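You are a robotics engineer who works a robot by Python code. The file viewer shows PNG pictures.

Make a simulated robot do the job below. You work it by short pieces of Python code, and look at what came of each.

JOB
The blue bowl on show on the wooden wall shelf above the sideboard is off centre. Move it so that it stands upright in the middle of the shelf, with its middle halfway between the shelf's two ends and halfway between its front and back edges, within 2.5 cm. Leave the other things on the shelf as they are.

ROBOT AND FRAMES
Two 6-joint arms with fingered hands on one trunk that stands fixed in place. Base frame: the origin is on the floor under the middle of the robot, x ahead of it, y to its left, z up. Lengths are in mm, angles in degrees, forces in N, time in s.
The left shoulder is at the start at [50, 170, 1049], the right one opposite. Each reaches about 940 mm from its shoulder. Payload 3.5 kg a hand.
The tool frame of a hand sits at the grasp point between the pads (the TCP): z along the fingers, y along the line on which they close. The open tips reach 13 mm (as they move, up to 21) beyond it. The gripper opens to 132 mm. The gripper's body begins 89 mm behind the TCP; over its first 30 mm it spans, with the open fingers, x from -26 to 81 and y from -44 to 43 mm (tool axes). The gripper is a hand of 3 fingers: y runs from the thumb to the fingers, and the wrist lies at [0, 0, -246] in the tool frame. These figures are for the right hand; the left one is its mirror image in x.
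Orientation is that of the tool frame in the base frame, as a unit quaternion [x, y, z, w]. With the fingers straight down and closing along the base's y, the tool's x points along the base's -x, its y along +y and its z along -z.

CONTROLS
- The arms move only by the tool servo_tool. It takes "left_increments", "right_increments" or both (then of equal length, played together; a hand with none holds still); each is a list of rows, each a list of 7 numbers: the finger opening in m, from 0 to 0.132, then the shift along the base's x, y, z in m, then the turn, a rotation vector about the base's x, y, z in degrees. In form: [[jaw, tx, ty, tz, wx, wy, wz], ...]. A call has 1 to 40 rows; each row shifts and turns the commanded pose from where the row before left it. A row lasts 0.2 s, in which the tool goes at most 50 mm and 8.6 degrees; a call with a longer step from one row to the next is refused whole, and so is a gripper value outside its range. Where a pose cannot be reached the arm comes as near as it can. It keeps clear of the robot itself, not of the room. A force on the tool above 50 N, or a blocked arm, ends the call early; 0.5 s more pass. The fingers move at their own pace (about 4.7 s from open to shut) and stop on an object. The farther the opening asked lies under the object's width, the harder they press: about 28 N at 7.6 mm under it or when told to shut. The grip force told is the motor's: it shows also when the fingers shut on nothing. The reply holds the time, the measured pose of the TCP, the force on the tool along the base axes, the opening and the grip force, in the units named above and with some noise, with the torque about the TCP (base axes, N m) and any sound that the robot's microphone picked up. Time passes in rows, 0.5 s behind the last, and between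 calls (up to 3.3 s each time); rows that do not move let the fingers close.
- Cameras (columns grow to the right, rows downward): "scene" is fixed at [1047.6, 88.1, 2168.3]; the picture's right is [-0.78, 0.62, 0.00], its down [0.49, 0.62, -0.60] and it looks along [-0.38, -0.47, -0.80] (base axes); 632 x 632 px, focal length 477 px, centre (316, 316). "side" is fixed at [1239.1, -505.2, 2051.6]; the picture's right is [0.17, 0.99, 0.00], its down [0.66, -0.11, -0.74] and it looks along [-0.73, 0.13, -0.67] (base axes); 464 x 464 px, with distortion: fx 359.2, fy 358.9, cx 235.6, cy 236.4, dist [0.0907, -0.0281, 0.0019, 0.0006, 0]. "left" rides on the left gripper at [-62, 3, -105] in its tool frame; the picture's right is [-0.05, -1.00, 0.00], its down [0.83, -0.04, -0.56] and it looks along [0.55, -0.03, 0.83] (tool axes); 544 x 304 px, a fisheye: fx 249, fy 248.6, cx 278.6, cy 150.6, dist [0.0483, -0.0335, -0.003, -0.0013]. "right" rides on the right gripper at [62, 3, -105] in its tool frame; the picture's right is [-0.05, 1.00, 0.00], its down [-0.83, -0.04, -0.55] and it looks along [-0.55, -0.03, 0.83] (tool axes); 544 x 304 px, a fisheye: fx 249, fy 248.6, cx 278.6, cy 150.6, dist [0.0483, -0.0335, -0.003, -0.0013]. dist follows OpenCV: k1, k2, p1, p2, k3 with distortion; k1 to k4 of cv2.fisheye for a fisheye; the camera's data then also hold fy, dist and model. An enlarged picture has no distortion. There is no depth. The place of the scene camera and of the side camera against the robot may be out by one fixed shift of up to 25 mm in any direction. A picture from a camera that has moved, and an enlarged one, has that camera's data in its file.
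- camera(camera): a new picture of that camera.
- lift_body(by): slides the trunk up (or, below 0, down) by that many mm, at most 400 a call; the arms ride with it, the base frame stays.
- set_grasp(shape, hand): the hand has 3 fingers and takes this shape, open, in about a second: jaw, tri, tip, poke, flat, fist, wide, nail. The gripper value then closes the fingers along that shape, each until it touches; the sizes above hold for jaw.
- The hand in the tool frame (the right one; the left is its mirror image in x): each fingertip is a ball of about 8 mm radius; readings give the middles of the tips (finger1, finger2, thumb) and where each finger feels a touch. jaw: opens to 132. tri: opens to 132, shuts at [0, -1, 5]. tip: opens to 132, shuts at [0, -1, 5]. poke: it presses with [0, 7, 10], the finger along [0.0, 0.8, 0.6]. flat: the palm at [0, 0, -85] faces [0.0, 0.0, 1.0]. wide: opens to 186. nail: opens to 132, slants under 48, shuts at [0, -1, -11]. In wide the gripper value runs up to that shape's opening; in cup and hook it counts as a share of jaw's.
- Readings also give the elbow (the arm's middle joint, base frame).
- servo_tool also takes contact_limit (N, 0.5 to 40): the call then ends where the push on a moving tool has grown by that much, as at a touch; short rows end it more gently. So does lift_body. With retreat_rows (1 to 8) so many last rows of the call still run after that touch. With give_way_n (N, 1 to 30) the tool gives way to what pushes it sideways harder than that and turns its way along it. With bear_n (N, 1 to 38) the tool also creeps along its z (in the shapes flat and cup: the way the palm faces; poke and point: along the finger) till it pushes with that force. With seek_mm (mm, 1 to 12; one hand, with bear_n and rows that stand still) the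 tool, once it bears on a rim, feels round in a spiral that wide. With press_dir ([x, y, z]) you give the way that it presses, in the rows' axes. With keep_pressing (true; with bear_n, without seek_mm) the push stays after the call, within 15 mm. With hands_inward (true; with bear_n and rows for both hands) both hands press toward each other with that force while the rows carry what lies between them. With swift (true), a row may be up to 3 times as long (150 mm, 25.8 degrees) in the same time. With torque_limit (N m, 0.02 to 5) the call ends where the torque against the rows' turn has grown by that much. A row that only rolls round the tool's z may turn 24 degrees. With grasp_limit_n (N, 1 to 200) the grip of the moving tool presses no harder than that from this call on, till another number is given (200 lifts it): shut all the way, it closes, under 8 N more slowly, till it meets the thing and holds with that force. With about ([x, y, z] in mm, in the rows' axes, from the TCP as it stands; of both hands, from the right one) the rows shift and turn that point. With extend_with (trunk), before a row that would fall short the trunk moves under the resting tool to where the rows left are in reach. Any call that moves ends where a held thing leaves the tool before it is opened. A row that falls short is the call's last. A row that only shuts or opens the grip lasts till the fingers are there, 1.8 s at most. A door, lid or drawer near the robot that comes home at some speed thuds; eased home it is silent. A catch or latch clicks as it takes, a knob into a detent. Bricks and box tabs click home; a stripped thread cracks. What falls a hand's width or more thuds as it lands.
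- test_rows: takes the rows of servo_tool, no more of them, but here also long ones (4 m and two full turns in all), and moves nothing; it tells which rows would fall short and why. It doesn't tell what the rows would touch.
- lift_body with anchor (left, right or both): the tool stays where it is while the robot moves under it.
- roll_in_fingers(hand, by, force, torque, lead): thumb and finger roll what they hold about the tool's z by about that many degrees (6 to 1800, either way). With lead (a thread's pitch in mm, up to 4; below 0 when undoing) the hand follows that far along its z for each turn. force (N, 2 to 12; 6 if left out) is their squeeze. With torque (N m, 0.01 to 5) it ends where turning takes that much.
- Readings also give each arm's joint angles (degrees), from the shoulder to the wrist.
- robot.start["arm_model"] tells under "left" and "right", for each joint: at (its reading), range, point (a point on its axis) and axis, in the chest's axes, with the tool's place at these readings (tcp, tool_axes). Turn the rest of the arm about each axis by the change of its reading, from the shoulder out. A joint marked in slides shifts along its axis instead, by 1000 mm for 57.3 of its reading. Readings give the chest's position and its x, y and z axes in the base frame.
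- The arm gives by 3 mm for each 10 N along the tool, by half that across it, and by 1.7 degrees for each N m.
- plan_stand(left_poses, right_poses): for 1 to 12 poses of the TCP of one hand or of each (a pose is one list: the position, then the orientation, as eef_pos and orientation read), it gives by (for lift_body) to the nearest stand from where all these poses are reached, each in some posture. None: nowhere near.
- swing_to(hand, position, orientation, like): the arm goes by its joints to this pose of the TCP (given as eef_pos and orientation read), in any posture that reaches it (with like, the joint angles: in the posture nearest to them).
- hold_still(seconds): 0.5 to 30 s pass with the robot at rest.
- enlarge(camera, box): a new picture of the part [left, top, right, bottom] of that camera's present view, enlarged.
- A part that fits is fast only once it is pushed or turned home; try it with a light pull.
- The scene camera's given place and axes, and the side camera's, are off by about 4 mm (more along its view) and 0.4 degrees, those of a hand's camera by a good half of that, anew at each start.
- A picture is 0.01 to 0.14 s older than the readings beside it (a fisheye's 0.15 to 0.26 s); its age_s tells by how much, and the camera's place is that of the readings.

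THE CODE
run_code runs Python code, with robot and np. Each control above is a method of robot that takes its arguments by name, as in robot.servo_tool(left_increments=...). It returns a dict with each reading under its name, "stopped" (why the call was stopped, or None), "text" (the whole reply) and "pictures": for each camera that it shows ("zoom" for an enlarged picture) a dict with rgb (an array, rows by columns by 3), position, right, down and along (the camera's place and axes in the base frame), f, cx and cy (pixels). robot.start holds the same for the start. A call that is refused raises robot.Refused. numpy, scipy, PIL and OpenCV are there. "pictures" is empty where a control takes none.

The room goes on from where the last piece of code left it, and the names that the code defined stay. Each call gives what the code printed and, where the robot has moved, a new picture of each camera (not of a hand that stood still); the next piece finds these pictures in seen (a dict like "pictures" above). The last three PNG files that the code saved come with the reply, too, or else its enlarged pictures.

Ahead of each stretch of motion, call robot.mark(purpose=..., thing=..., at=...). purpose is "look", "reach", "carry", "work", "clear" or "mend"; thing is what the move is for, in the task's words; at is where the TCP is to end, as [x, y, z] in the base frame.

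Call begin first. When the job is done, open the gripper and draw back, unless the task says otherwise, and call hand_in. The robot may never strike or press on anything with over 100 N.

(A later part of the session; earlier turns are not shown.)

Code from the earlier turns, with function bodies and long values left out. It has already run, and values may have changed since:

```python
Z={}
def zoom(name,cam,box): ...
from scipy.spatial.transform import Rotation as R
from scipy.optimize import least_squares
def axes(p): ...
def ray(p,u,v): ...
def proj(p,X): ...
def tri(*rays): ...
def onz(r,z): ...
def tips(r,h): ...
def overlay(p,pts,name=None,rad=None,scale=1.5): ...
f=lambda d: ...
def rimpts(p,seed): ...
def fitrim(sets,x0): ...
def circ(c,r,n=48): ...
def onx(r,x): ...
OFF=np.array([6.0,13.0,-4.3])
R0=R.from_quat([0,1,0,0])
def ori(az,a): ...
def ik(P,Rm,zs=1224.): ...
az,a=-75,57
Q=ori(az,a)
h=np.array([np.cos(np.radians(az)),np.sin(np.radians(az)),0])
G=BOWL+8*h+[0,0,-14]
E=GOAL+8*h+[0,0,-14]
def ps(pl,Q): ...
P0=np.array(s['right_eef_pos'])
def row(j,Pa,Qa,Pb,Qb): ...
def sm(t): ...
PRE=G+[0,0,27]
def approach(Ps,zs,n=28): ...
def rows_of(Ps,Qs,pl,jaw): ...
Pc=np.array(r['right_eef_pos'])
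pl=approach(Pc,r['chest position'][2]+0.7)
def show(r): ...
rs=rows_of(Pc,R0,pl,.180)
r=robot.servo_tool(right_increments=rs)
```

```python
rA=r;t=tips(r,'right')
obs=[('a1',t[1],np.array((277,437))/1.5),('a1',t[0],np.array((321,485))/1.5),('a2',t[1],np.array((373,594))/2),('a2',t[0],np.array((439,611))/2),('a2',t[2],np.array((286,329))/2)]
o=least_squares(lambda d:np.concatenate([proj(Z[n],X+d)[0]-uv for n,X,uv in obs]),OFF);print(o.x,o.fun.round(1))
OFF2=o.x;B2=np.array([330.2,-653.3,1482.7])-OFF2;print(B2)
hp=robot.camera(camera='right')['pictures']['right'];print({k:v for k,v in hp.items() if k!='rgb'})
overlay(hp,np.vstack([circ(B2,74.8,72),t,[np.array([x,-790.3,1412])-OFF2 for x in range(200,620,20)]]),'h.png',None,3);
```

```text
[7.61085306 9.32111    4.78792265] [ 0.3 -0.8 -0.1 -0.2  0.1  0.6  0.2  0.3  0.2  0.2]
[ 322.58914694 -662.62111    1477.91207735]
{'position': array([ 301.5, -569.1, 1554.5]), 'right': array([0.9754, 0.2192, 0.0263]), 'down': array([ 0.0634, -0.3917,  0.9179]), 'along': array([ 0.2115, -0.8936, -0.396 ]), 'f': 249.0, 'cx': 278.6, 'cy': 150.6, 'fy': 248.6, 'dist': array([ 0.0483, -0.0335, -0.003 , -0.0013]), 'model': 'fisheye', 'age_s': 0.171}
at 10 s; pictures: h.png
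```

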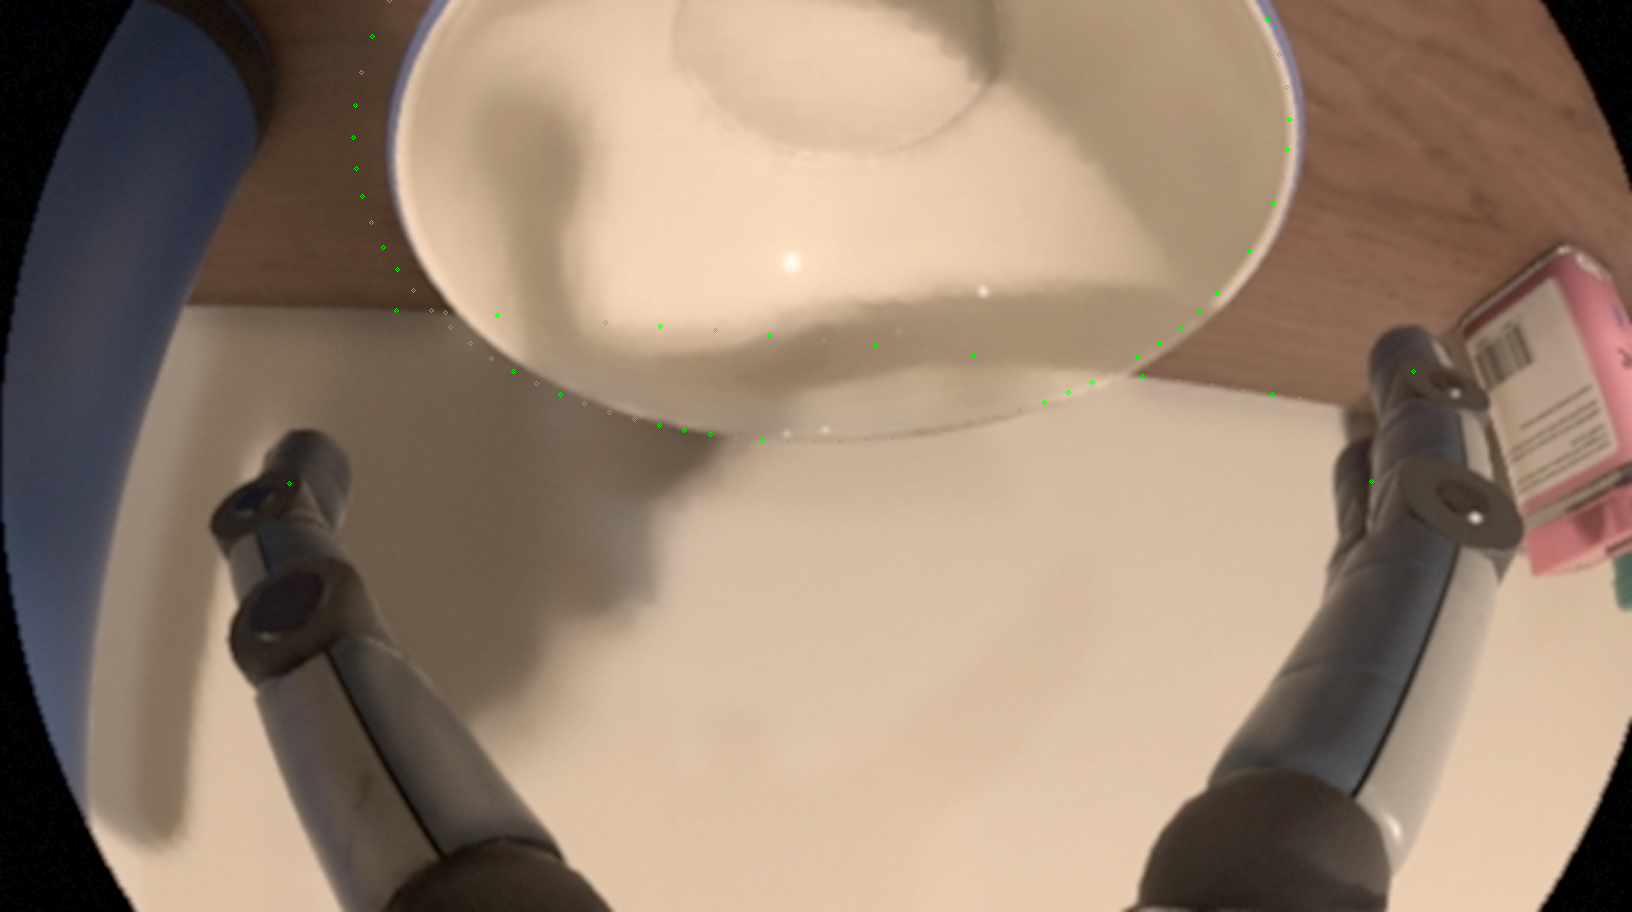

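```python
BOWL=np.array([324.3,-663.3,1477.6])
G=BOWL+7*h+[0,0,-19]
robot.mark(purpose='reach',thing='the blue bowl',at=[float(round(v)) for v in G])
n=6
pl=[(PRE+(G-PRE)*sm(i/n),Q) for i in range(1,n+1)]
rs=rows_of(PRE,Q,pl,[.180,.180,.176,.172,.168,.164])+[[.128,0,0,0,0,0,0]]*3
r=robot.servo_tool(right_increments=rs,grasp_limit_n=15);show(r);rG=r
print(tips(r,'right')-BOWL)
zoom('a1','scene',[295,95,425,225]);zoom('a2','side',[85,125,185,225]);
```

```text
clock: 12.9
right_eef_pos: [326.8, -669.8, 1460.7]
right_orientation: [0.583, 0.761, -0.174, 0.225]
right_ft_force: [0.8, 0.6, 3.7]
right_mean force: [0.26, 0.89, 3.24]
right_ft_torque: [0.0, 0.04, 0.0]
right_finger_gap: 156.2
right_grip_force: 4.6
right_shape: wide
right_fingertips: [[12.1, 86.0, -2.9], [-11.6, 82.7, 0.1], [0.3, -86.9, -2.4]]
right_touch: [[12.1, 71.0, -28.0], [-10.1, 72.4, -14.0], [1.8, -74.1, -21.2]]
right_joint angles: [56.9, 135.2, 0.0, 11.9, -10.1, -103.3, -77.2]
right_elbow: [252.8, -480.6, 1596.3]
right joints allow a turn about the tool's z of: [250.0, -90.0]
trunk travel left (down, up): [-709.0, 1.0]
chest position: [-0.2, -0.6, 1222.8]
chest axes: [[1.0, 0.0, 0.0], [0.0, 1.0, 0.0001], [0.0, -0.0001, 1.0]]
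stopped None
[[ 82.4977301   27.1449912  -21.28152326]
 [ 84.91760477   5.53100006 -10.86232975]
 [-81.82102727 -27.55152749 -14.83661676]]
a1 {'position': array([1047.6,   88.1, 2168.3]), 'right': array([-0.7835,  0.6214,  0.    ]), 'down': array([ 0.495 ,  0.6242, -0.6044]), 'along': array([-0.3756, -0.4736, -0.7967]), 'f': 2321.1, 'cx': 102.1, 'cy': 1074.4, 'age_s': 0.122, 'rgb': (632, 632, 3)}
a2 {'position': array([1239.1, -505.2, 2051.6]), 'right': array([0.1706, 0.9853, 0.    ]), 'down': array([ 0.6618, -0.1146, -0.7409]), 'along': array([-0.73  ,  0.1264, -0.6717]), 'f': 1678.5, 'cx': 696.3, 'cy': 516.9, 'age_s': 0.125, 'rgb': (464, 464, 3)}
at 13 s; pictures: scene, right, side, a1.png, a2.png
```

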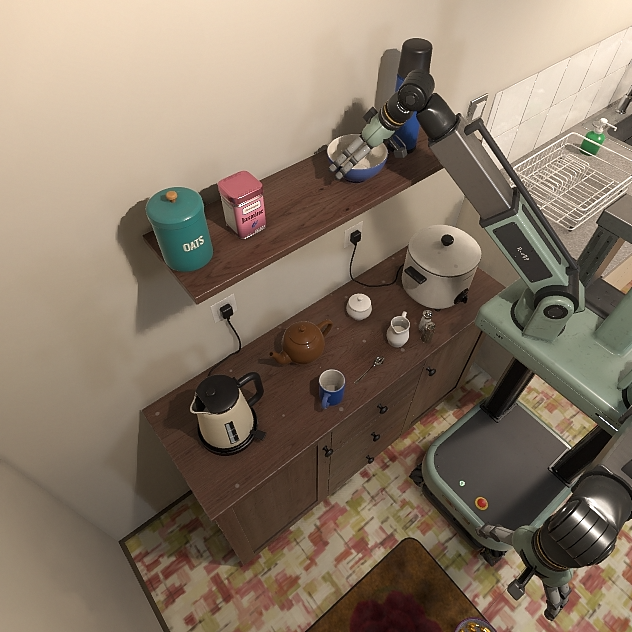

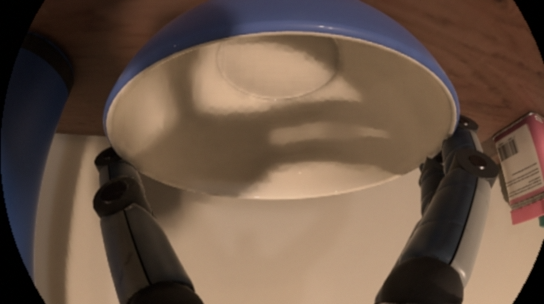

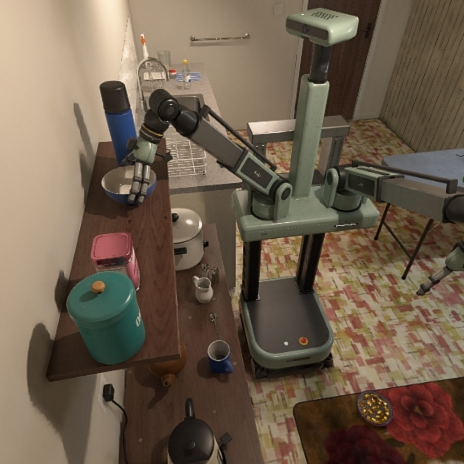

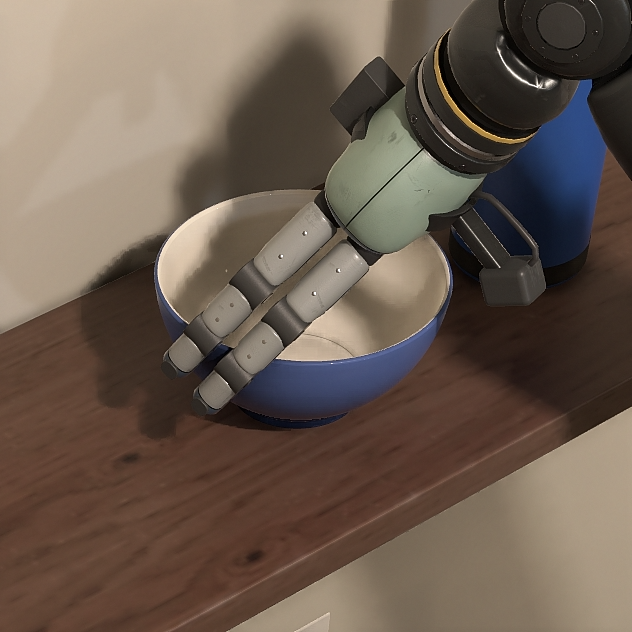

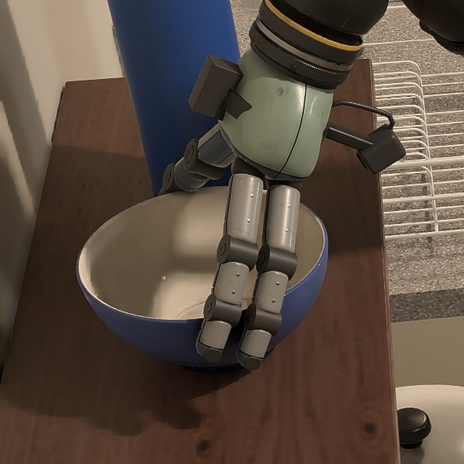

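```python
r=robot.hold_still(seconds=0.8);show(r)
```

```text
clock: 13.7
right_eef_pos: [326.8, -669.8, 1460.7]
right_orientation: [0.583, 0.761, -0.174, 0.225]
right_ft_force: [1.0, 1.3, 3.0]
right_mean force: [0.58, 0.92, 3.28]
right_ft_torque: [-0.01, 0.04, 0.0]
right_finger_gap: 156.2
right_grip_force: 5.3
right_shape: wide
right_fingertips: [[12.1, 86.0, -2.9], [-11.6, 82.7, 0.1], [0.3, -86.9, -2.4]]
right_touch: [[12.3, 70.9, -28.7], [-9.9, 73.1, -13.8], [2.5, -74.1, -21.5]]
right_joint angles: [56.9, 135.2, 0.0, 11.9, -10.1, -103.3, -77.2]
right_elbow: [252.8, -480.6, 1596.3]
trunk travel left (down, up): [-709.0, 1.0]
chest position: [-0.2, -0.6, 1222.8]
chest axes: [[1.0, 0.0, 0.0], [0.0, 1.0, 0.0001], [0.0, -0.0001, 1.0]]
stopped None
at 14 s; pictures: scene, side
```

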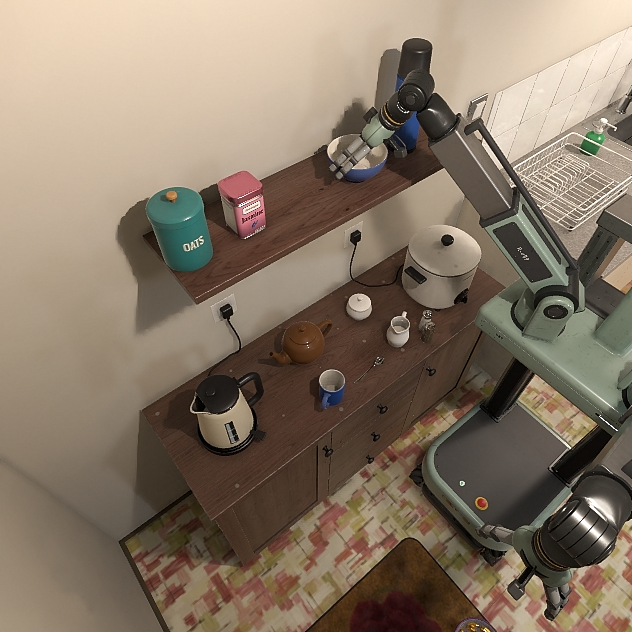

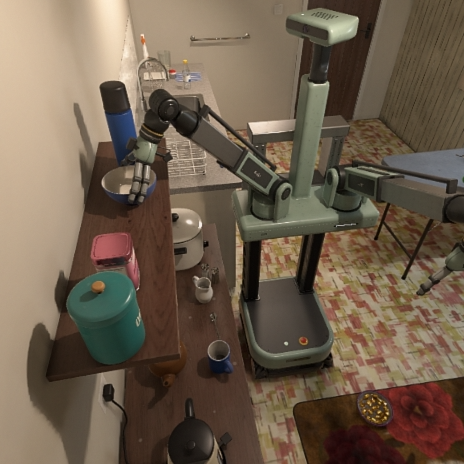

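```python
DELTA=np.array([405.5-330.2,-670.4+653.3,0]);E=G+DELTA
robot.mark(purpose='carry',thing='the blue bowl',at=[float(round(v)) for v in E])
rs=[[.120,0,0,d/1000,0,0,0] for d in [1.5,2.5,2.5,2.5,1]]
r=robot.servo_tool(right_increments=rs);show(r)
zoom('a1','scene',[295,95,425,225]);zoom('a2','side',[85,125,185,225]);
pts=np.vstack([circ([330.2,-653.3,1482.7],74.5),circ([330.2,-653.3,1412],32)])
overlay(Z['a1'],pts,'a1.png');overlay(Z['a2'],pts,'a2.png',None,2);
```

```text
clock: 15.3
right_eef_pos: [326.4, -670.3, 1467.8]
right_orientation: [0.583, 0.762, -0.172, 0.226]
right_ft_force: [-0.2, -0.4, -1.3]
right_ft_torque: [0.03, -0.05, 0.03]
right_finger_gap: 149.5
right_grip_force: 11.5
right_shape: wide
right_fingertips: [[12.3, 83.7, -1.2], [-11.6, 81.6, 1.6], [-0.2, -82.7, -0.7]]
right_touch: [[12.3, 72.6, -17.4], [-9.1, 74.5, -2.5], [-0.6, -73.2, -13.2]]
right_joint angles: [56.9, 135.7, 0.0, 12.2, -10.0, -103.7, -77.2]
right_elbow: [253.5, -480.3, 1604.7]
right joints allow a turn about the tool's z of: [250.0, -90.0]
trunk travel left (down, up): [-709.0, 1.0]
chest position: [0.7, 0.1, 1223.5]
chest axes: [[1.0, 0.0, 0.0], [0.0, 1.0, 0.0005], [0.0, -0.0005, 1.0]]
stopped None
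a1 {'position': array([1047.6,   88.1, 2168.3]), 'right': array([-0.7835,  0.6214,  0.    ]), 'down': array([ 0.495 ,  0.6242, -0.6044]), 'along': array([-0.3756, -0.4736, -0.7967]), 'f': 2321.1, 'cx': 102.1, 'cy': 1074.4, 'age_s': 0.11, 'rgb': (632, 632, 3)}
a2 {'position': array([1239.1, -505.2, 2051.6]), 'right': array([0.1706, 0.9853, 0.    ]), 'down': array([ 0.6618, -0.1146, -0.7409]), 'along': array([-0.73  ,  0.1264, -0.6717]), 'f': 1678.5, 'cx': 696.3, 'cy': 516.9, 'age_s': 0.114, 'rgb': (464, 464, 3)}
at 15 s; pictures: scene, right, side, a1.png, a2.png
```

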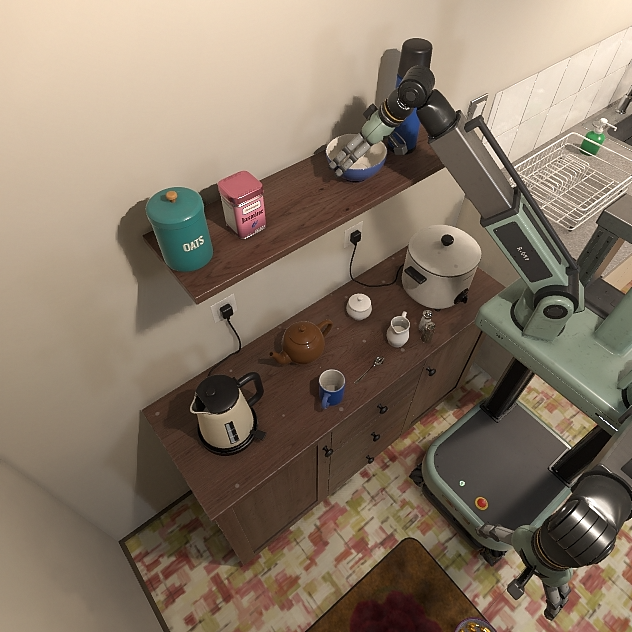

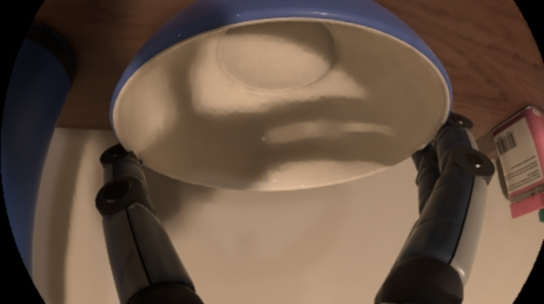

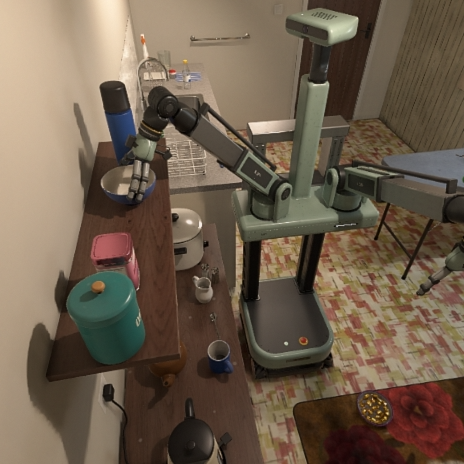

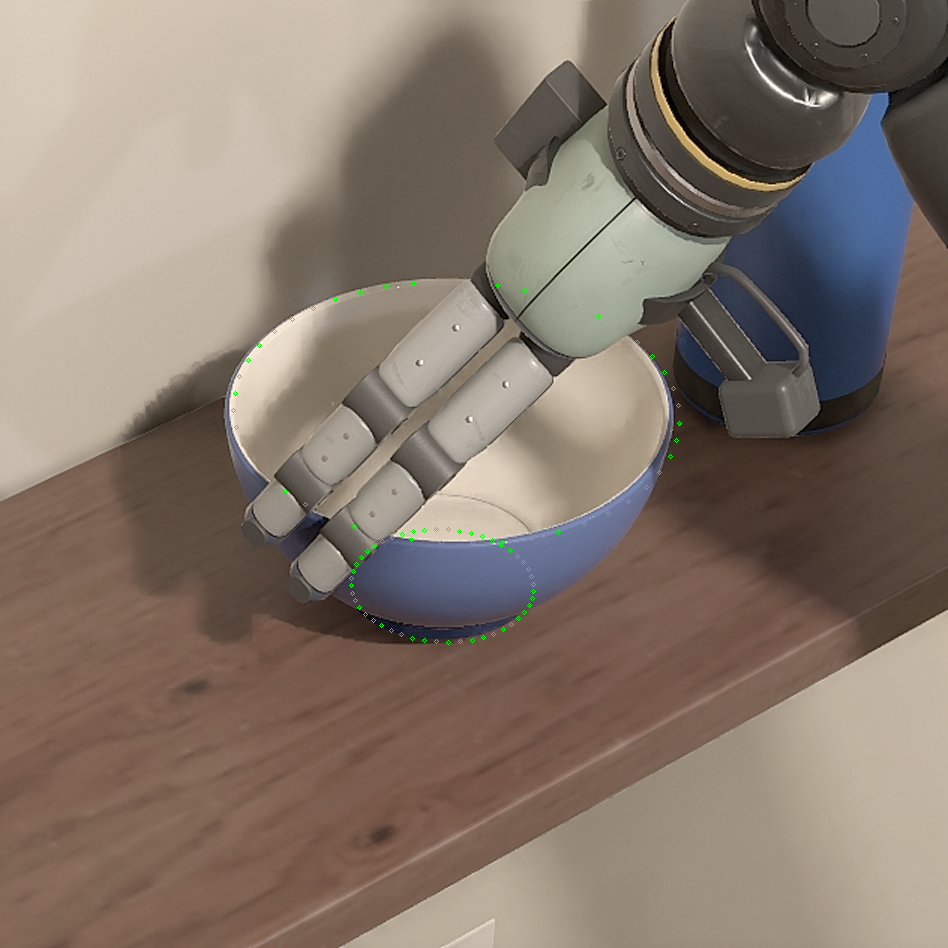

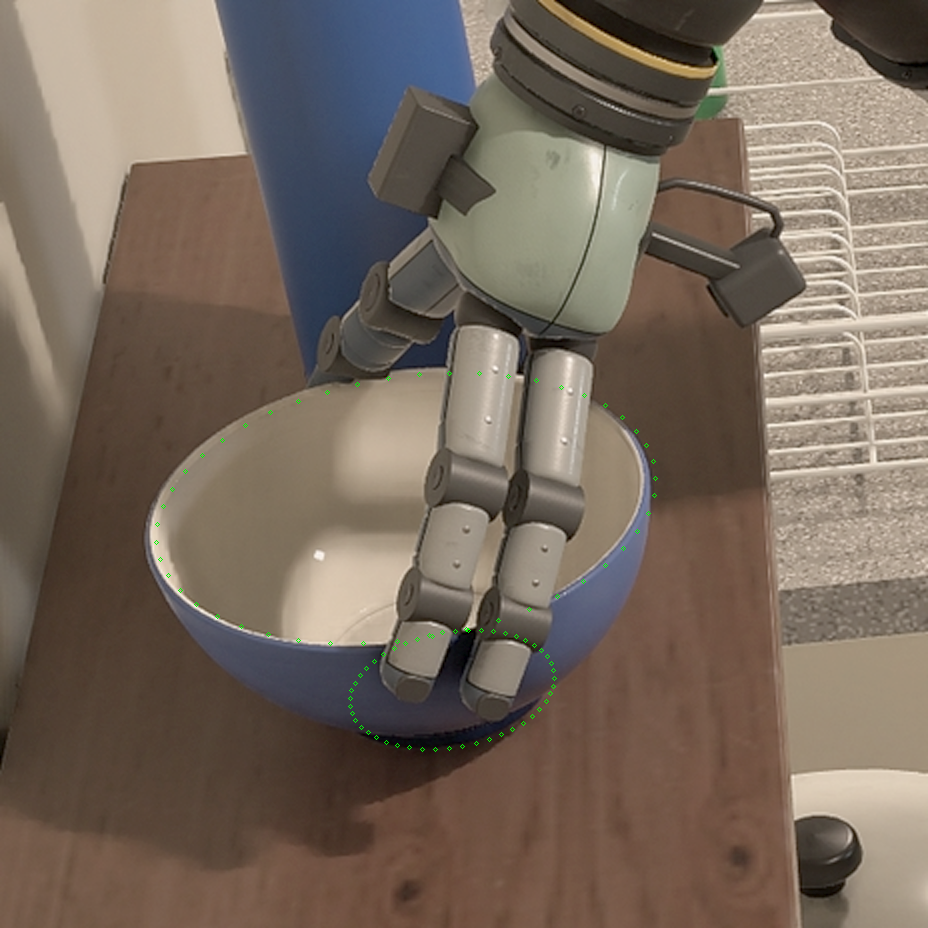

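```python
rs=[[.120,0,0,d/1000,0,0,0] for d in [1.5,3,3,1.5]]
r=robot.servo_tool(right_increments=rs);show(r)
zoom('a1','scene',[295,95,425,225]);zoom('a2','side',[85,125,185,225]);
overlay(Z['a1'],pts,'a1.png');overlay(Z['a2'],pts,'a2.png',None,2);
```

```text
clock: 16.6
right_eef_pos: [325.5, -670.7, 1477.7]
right_orientation: [0.583, 0.761, -0.173, 0.225]
right_ft_force: [-0.2, 0.1, -2.8]
right_ft_torque: [-0.07, -0.04, 0.02]
right_finger_gap: 148.6
right_grip_force: 15.0
right_shape: wide
right_fingertips: [[12.2, 81.4, -0.6], [-12.2, 79.9, 2.5], [-0.3, -81.9, 0.8]]
right_touch: [[10.8, 73.2, -15.6], [-10.3, 73.0, -2.3], [-0.1, -74.2, -13.6]]
right_joint angles: [56.9, 136.3, 0.0, 12.5, -10.1, -104.3, -77.3]
right_elbow: [254.7, -482.7, 1612.9]
right joints allow a turn about the tool's z of: [250.0, -90.0]
trunk travel left (down, up): [-709.0, 1.0]
chest position: [0.8, -0.1, 1223.4]
chest axes: [[1.0, 0.0, -0.0001], [0.0, 1.0, 0.0007], [0.0001, -0.0007, 1.0]]
stopped None
a1 {'position': array([1047.6,   88.1, 2168.3]), 'right': array([-0.7835,  0.6214,  0.    ]), 'down': array([ 0.495 ,  0.6242, -0.6044]), 'along': array([-0.3756, -0.4736, -0.7967]), 'f': 2321.1, 'cx': 102.1, 'cy': 1074.4, 'age_s': 0.138, 'rgb': (632, 632, 3)}
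a2 {'position': array([1239.1, -505.2, 2051.6]), 'right': array([0.1706, 0.9853, 0.    ]), 'down': array([ 0.6618, -0.1146, -0.7409]), 'along': array([-0.73  ,  0.1264, -0.6717]), 'f': 1678.5, 'cx': 696.3, 'cy': 516.9, 'age_s': 0.108, 'rgb': (464, 464, 3)}
at 17 s; pictures: scene, right, side, a1.png, a2.png
```

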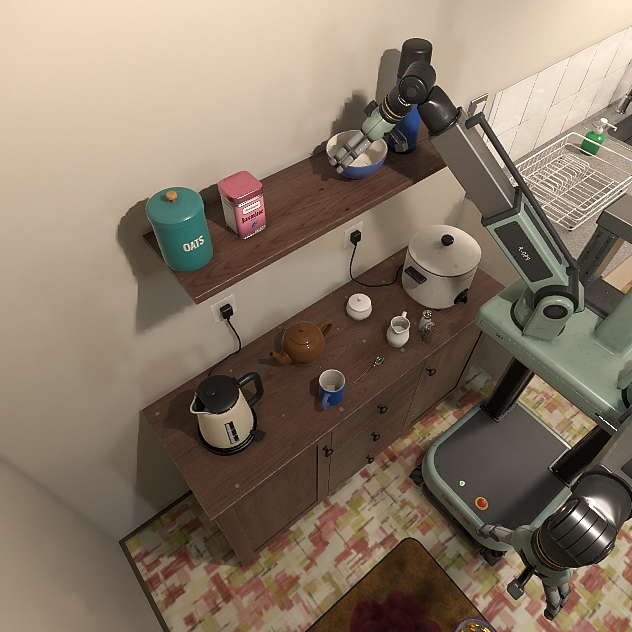

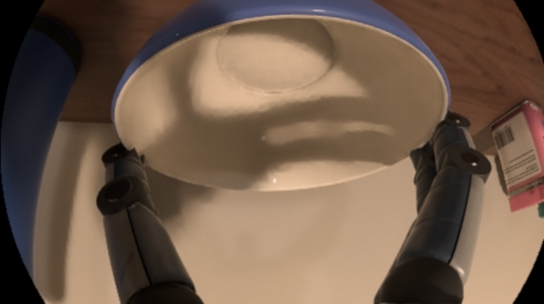

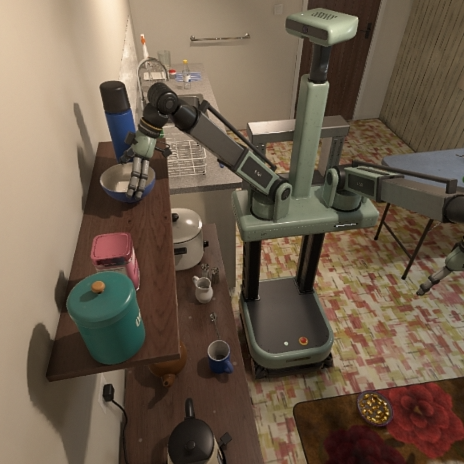

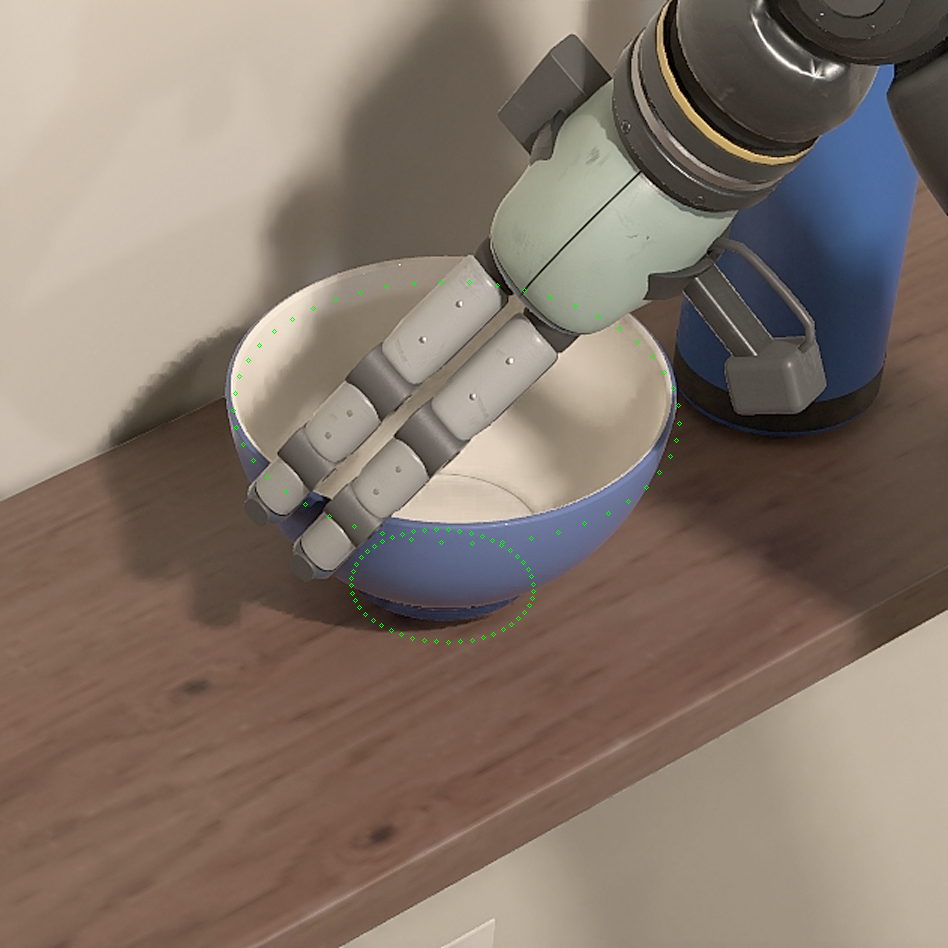

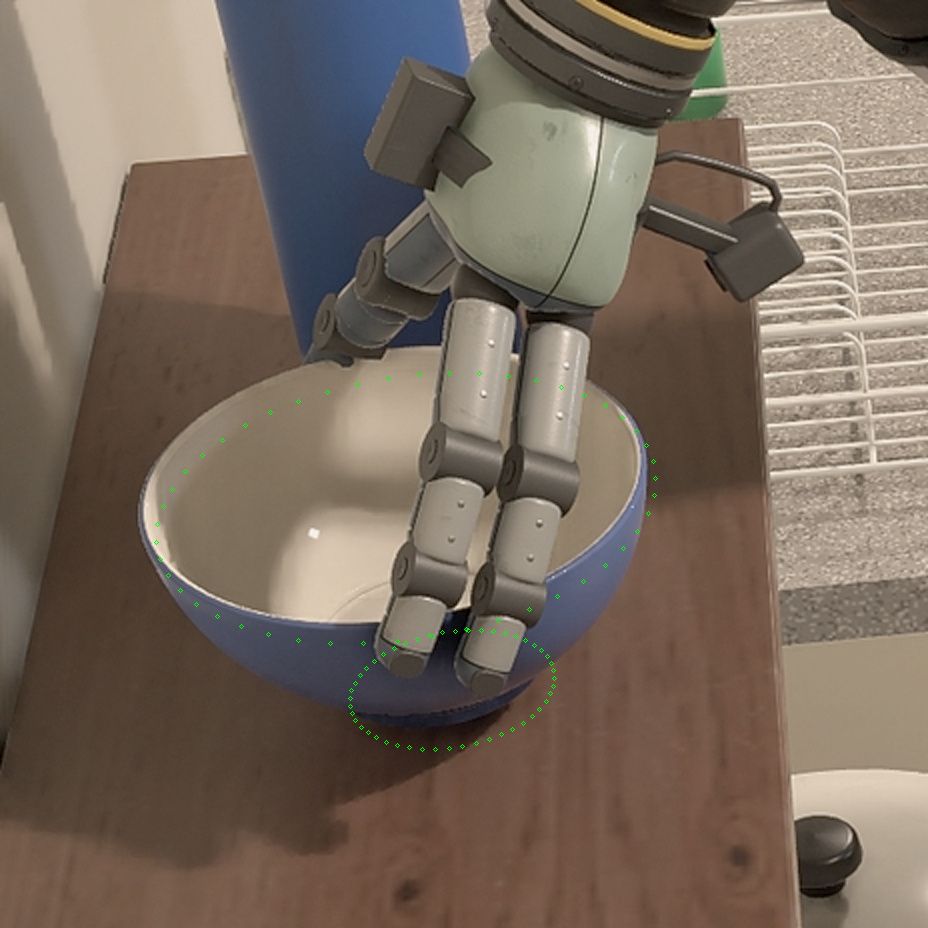

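```python
Pcmd=G+[0,0,19];T=Pcmd+[75,-14.5,-3]
robot.mark(purpose='carry',thing='the blue bowl',at=[float(round(v)) for v in T+[0,0,-7]])
n=9
pl=[(Pcmd+(T-Pcmd)*sm(i/n)+[0,0,5*np.sin(np.pi*i/n)],Q) for i in range(1,n+1)]
r=robot.servo_tool(right_increments=rows_of(Pcmd,Q,pl,.120));show(r)
if r['stopped'] is None and r['right_grip_force']>8:
    r=robot.servo_tool(right_increments=[[.120,0,0,-.0016,0,0,0]]*6,contact_limit=3);show(r)
zoom('a1','scene',[265,105,395,235]);zoom('a2','side',[70,145,180,255]);
pts=np.vstack([circ([405.5,-670.4,1482.7],74.5),circ([405.5,-670.4,1412],32)])
overlay(Z['a1'],pts,'a1.png');overlay(Z['a2'],pts,'a2.png',None,2);
```

```text
clock: 18.8
right_eef_pos: [399.6, -685.5, 1474.0]
right_orientation: [0.583, 0.761, -0.173, 0.225]
right_ft_force: [0.3, 1.0, -2.8]
right_ft_torque: [0.0, 0.0, -0.02]
right_finger_gap: 148.7
right_grip_force: 15.1
right_shape: wide
right_fingertips: [[12.2, 81.4, -0.6], [-12.2, 79.9, 2.5], [-0.3, -81.9, 0.8]]
right_touch: [[10.8, 73.6, -15.8], [-10.5, 72.9, -2.1], [-0.2, -74.4, -13.0]]
right_joint angles: [50.7, 132.7, 0.0, 14.7, -13.3, -101.7, -72.1]
right_elbow: [320.6, -499.3, 1616.0]
right joints allow a turn about the tool's z of: [240.0, -100.0]
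trunk travel left (down, up): [-709.0, 1.0]
chest position: [1.0, -0.2, 1223.4]
chest axes: [[1.0, 0.0, -0.0003], [0.0, 1.0, 0.0007], [0.0003, -0.0007, 1.0]]
stopped None
clock: 20.6
right_eef_pos: [401.9, -684.4, 1469.0]
right_orientation: [0.583, 0.762, -0.171, 0.225]
right_ft_force: [0.1, 0.2, -2.4]
right_ft_torque: [0.0, -0.07, -0.02]
right_finger_gap: 148.8
right_grip_force: 14.6
right_shape: wide
right_fingertips: [[12.2, 81.4, -0.6], [-12.1, 78.9, 2.7], [-0.3, -81.9, 0.8]]
right_touch: [[10.8, 73.9, -15.3], [-10.3, 72.9, -3.0], [-0.4, -73.7, -14.0]]
right_joint angles: [50.6, 132.3, 0.0, 14.5, -13.2, -101.4, -71.9]
right_elbow: [316.9, -497.8, 1608.3]
right joints allow a turn about the tool's z of: [240.0, -100.0]
trunk travel left (down, up): [-709.0, 1.0]
chest position: [0.9, 0.1, 1223.4]
chest axes: [[1.0, 0.0, -0.0001], [0.0, 1.0, 0.0005], [0.0001, -0.0005, 1.0]]
stopped in row 6 (right hand): the force on the tool changed by as much as was asked; the commanded pose now lies on the row's line, as far along as the tool got
stopped stopped in row 6 (right hand): the force on the tool changed by as much as was asked; the commanded pose now lies on the row's line, as far along as the tool got
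a1 {'position': array([1047.6,   88.1, 2168.3]), 'right': array([-0.7835,  0.6214,  0.    ]), 'down': array([ 0.495 ,  0.6242, -0.6044]), 'along': array([-0.3756, -0.4736, -0.7967]), 'f': 2321.1, 'cx': 247.9, 'cy': 1025.8, 'age_s': 0.119, 'rgb': (632, 632, 3)}
a2 {'position': array([1239.1, -505.2, 2051.6]), 'right': array([0.1706, 0.9853, 0.    ]), 'down': array([ 0.6618, -0.1146, -0.7409]), 'along': array([-0.73  ,  0.1264, -0.6717]), 'f': 1523.0, 'cx': 694.4, 'cy': 385.4, 'age_s': 0.122, 'rgb': (464, 464, 3)}
at 21 s; pictures: scene, right, side, a1.png, a2.png
```

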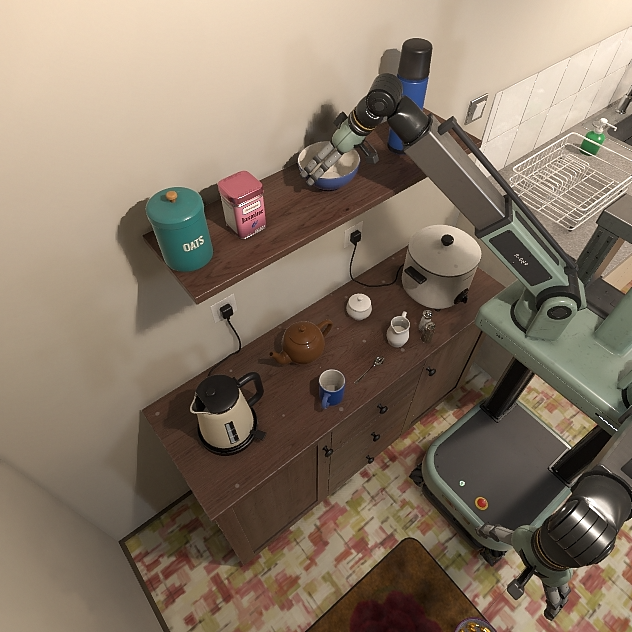

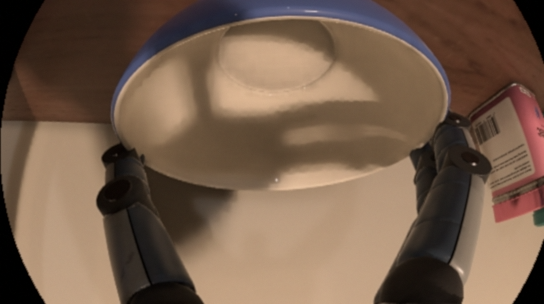

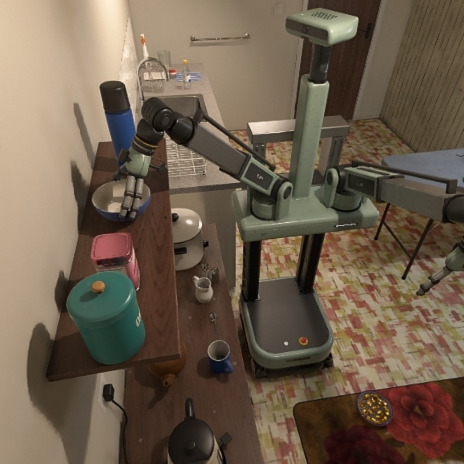

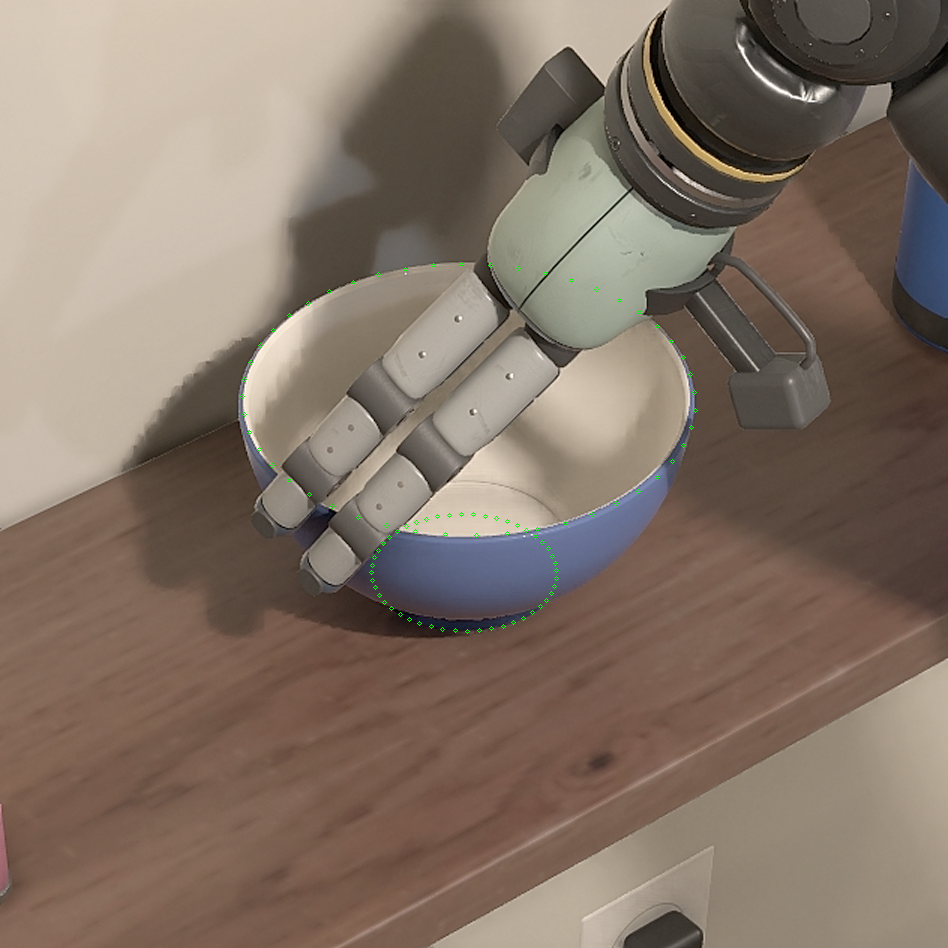

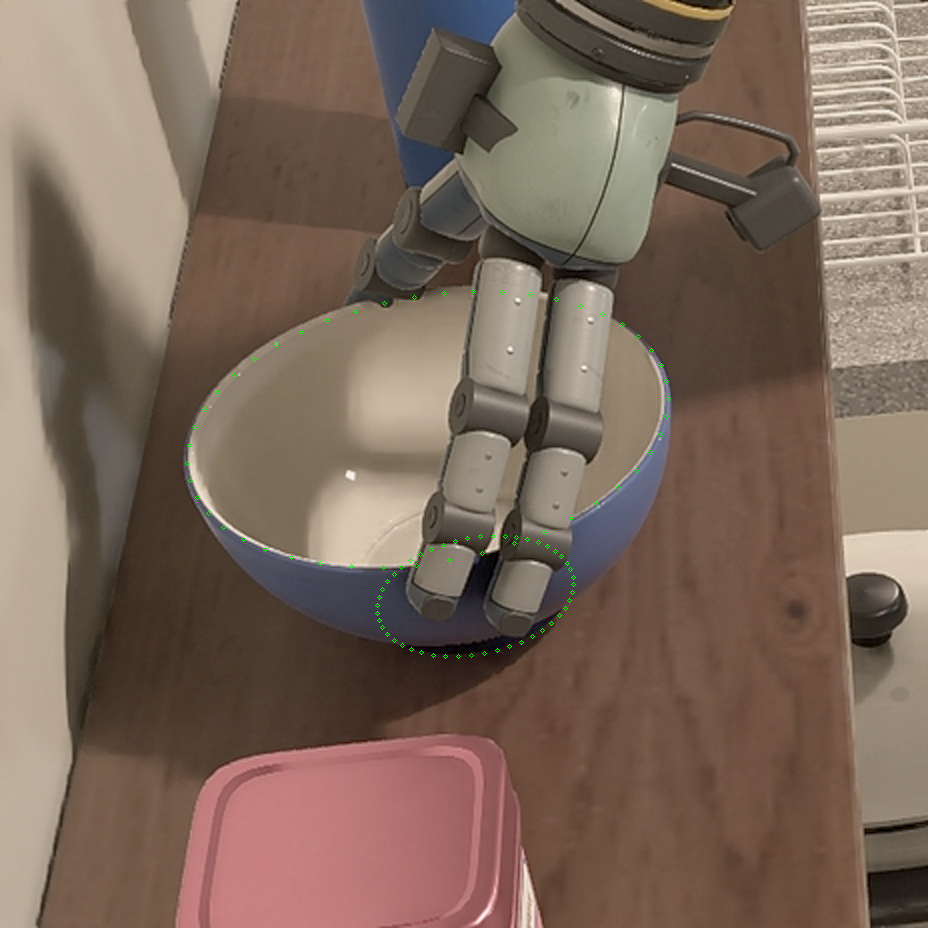

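```python
from scipy.interpolate import PchipInterpolator
P=np.array(r['right_eef_pos'])+[0,0,-1]
W=np.array([P,P+[-2,10,22],P+[0,45,37],[455,-560,1503],[530,-470,1485]]);AZ=[-75,-75,-74,-62,-45]
S=np.r_[0,np.cumsum(np.linalg.norm(np.diff(W,axis=0),axis=1))];S/=S[-1]
fi=PchipInterpolator(S,np.c_[W,AZ]);n=12
pl=[(fi(sm(i/n))[:3],ori(fi(sm(i/n))[3],57)) for i in range(1,n+1)]
for p,q in pl: print(p.round(),ik(p,q).tolist(),(p+q.apply([0,-98,-12])).round())
rs=[[.120,0,0,-.001,0,0,0],[.178,0,0,0,0,0,0]]+rows_of(P,Q,pl,.178)
tt=robot.test_rows(right_increments=rs)['text'];print(tt)
if tt.startswith('every row'):
    robot.mark(purpose='clear',thing='the blue bowl',at=[530.,-470.,1485.])
    r=robot.servo_tool(right_increments=rs[:2]);show(r)
    if r['stopped'] is None and r['right_finger_gap']>168:
        r=robot.servo_tool(right_increments=rs[2:]);show(r)
zoom('a1','scene',[275,115,381,221]);zoom('a2','side',[77,160,167,250]);
overlay(Z['a1'],pts,'a1.png');overlay(Z['a2'],pts,'a2.png',None,2);
```

```text
[ 401. -683. 1474.] [50.5, 132.6, 673.8, 101.7] [ 305. -702. 1484.]
[ 400. -676. 1488.] [50.2, 133.8, 679.0, 103.0] [ 304. -695. 1498.]
[ 400. -659. 1500.] [48.8, 135.4, 678.1, 104.6] [ 304. -678. 1510.]
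[ 403. -631. 1505.] [46.6, 136.9, 668.1, 106.2] [ 308. -653. 1515.]
[ 418. -604. 1505.] [43.7, 137.6, 659.3, 106.9] [ 324. -631. 1515.]
[ 442. -576. 1504.] [40.4, 138.0, 654.3, 106.9] [ 351. -611. 1514.]
[ 464. -548. 1502.] [37.2, 138.2, 650.1, 106.9] [ 375. -592. 1512.]
[ 483. -523. 1499.] [34.2, 138.2, 645.7, 106.7] [ 399. -573. 1509.]
[ 502. -502. 1494.] [31.7, 137.9, 642.3, 106.2] [ 421. -558. 1504.]
[ 516. -485. 1489.] [29.7, 137.5, 640.0, 105.6] [ 439. -545. 1500.]
[ 526. -474. 1486.] [28.5, 137.2, 638.8, 105.2] [ 451. -538. 1496.]
[ 530. -470. 1485.] [28.1, 137.1, 638.4, 105.0] [ 456. -535. 1495.]
every row is in reach
right fingertips at the last pose, as now bent (base frame): [[580.0, -405.0, 1479.0], [593.0, -422.0, 1490.0], [471.0, -528.0, 1485.0]]
clock: 22.0
right_eef_pos: [400.1, -685.9, 1467.4]
right_orientation: [0.583, 0.761, -0.173, 0.225]
right_ft_force: [0.2, 0.0, -0.6]
right_ft_torque: [0.02, 0.0, -0.01]
right_finger_gap: 178.7
right_grip_force: 0.1
right_shape: wide
right_fingertips: [[12.2, 97.9, -10.0], [-11.5, 96.4, -9.3], [0.2, -97.6, -13.3]]
right_joint angles: [50.6, 132.2, 0.0, 14.5, -13.3, -101.3, -72.0]
right_elbow: [321.6, -498.3, 1606.7]
right joints allow a turn about the tool's z of: [240.0, -100.0]
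trunk travel left (down, up): [-709.0, 1.0]
chest position: [0.8, 0.1, 1223.5]
chest axes: [[1.0, 0.0, -0.0001], [0.0, 1.0, 0.0005], [0.0001, -0.0005, 1.0]]
stopped None
clock: 24.8
right_eef_pos: [530.2, -469.6, 1483.6]
right_orientation: [0.368, 0.885, -0.109, 0.263]
right_ft_force: [-0.4, 0.6, -0.5]
right_ft_torque: [0.01, -0.02, 0.02]
right_finger_gap: 178.0
right_grip_force: 0.1
right_shape: wide
right_fingertips: [[12.2, 97.9, -10.0], [-11.5, 96.4, -9.3], [-0.2, -97.7, -12.2]]
right_joint angles: [28.0, 137.1, 0.0, 12.6, -9.6, -104.9, -78.0]
right_elbow: [372.7, -345.9, 1621.5]
right joints allow a turn about the tool's z of: [250.0, -90.0]
trunk travel left (down, up): [-709.0, 1.0]
chest position: [0.9, 0.4, 1223.5]
chest axes: [[1.0, 0.0, -0.0002], [0.0, 1.0, 0.0003], [0.0002, -0.0003, 1.0]]
stopped None
a1 {'position': array([1047.6,   88.1, 2168.3]), 'right': array([-0.7835,  0.6214,  0.    ]), 'down': array([ 0.495 ,  0.6242, -0.6044]), 'along': array([-0.3756, -0.4736, -0.7967]), 'f': 2846.6, 'cx': 244.5, 'cy': 1198.4, 'age_s': 0.132, 'rgb': (632, 632, 3)}
a2 {'position': array([1239.1, -505.2, 2051.6]), 'right': array([0.1706, 0.9853, 0.    ]), 'down': array([ 0.6618, -0.1146, -0.7409]), 'along': array([-0.73  ,  0.1264, -0.6717]), 'f': 1859.6, 'cx': 812.7, 'cy': 393.6, 'age_s': 0.136, 'rgb': (464, 464, 3)}
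at 25 s; pictures: scene, right, side, a1.png, a2.png
```

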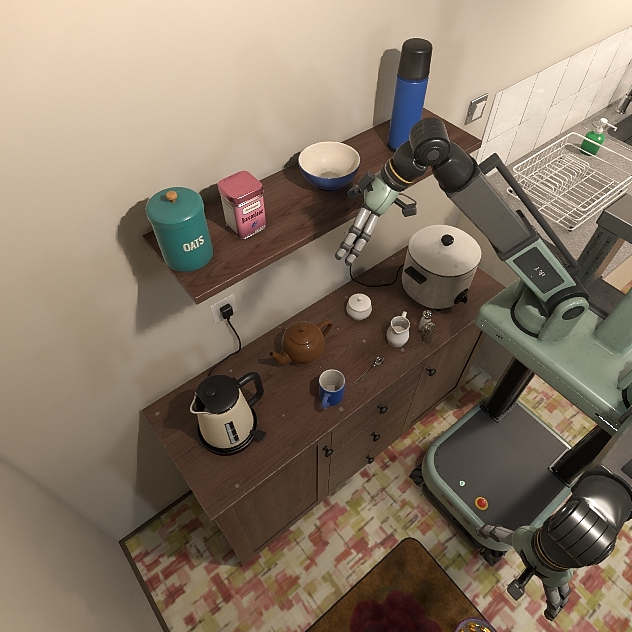

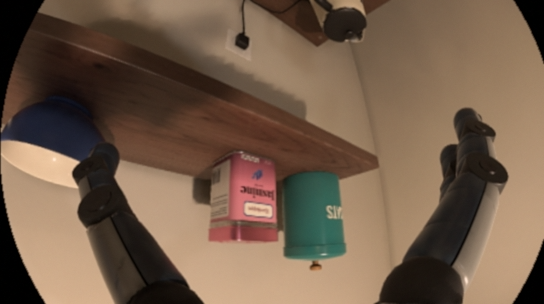

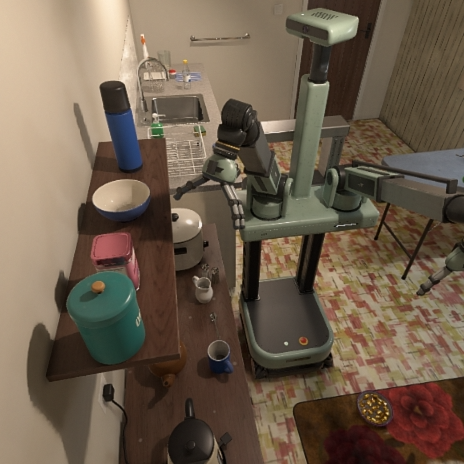

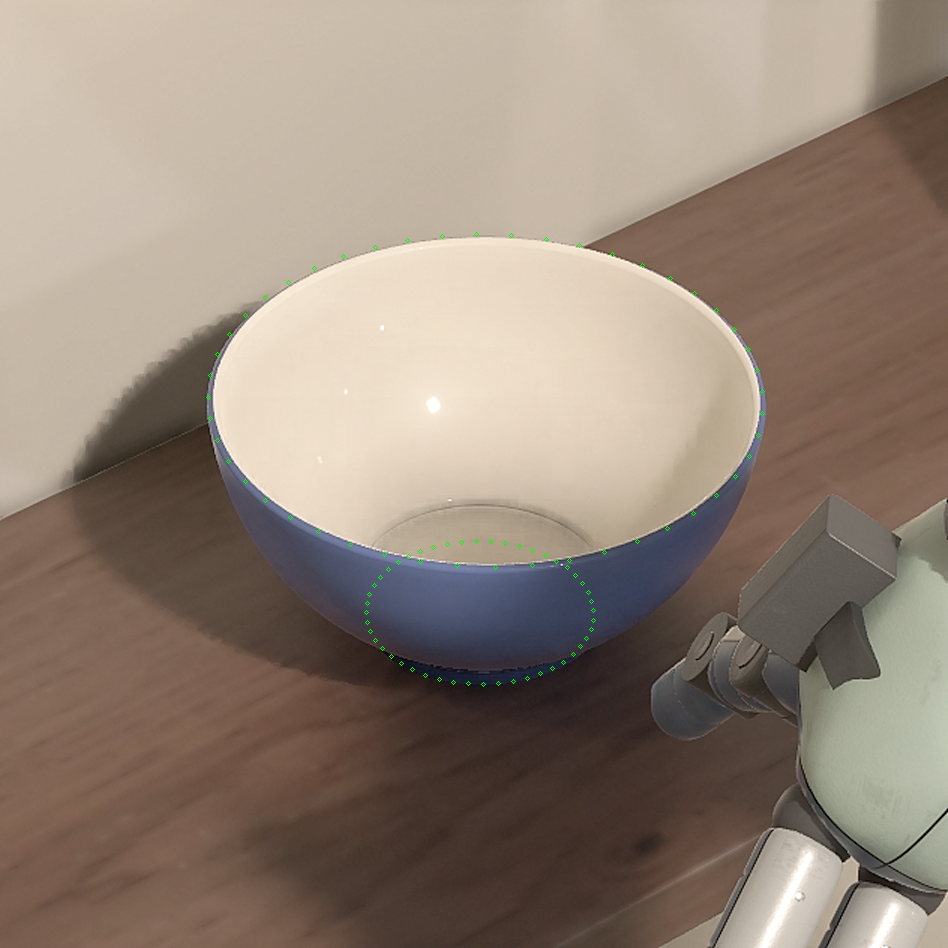

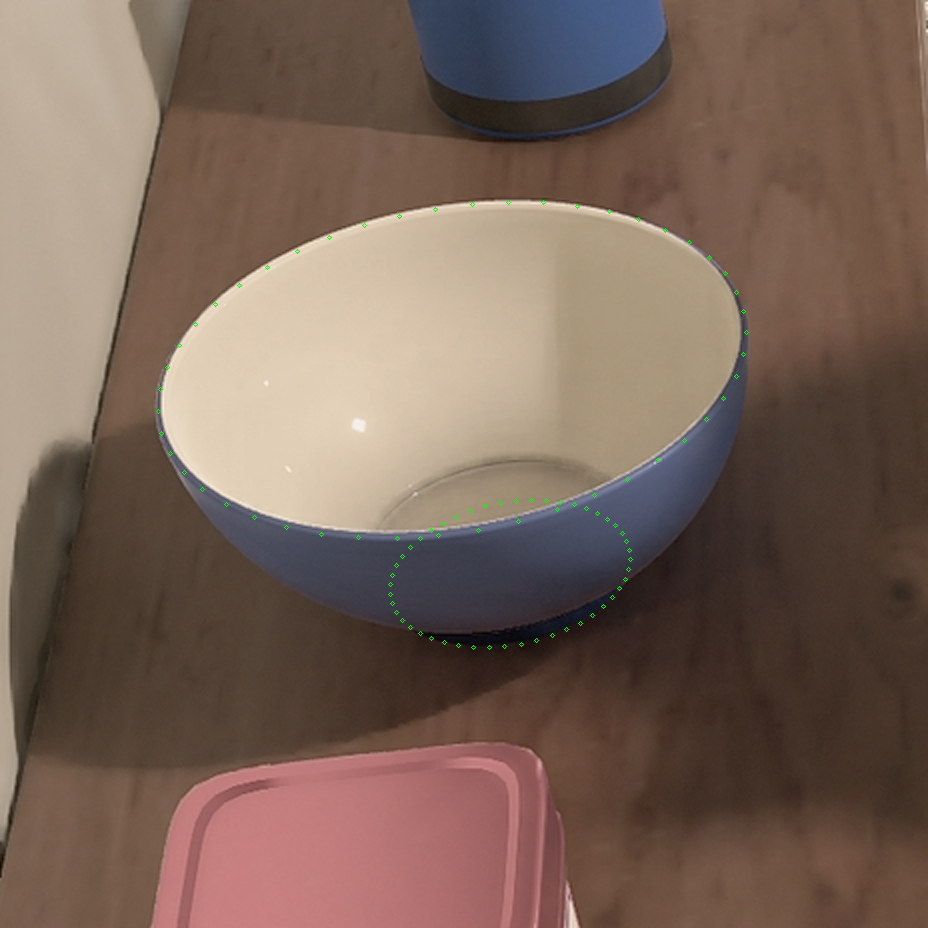

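Request:
hand_in()

```text
Handed in.
```

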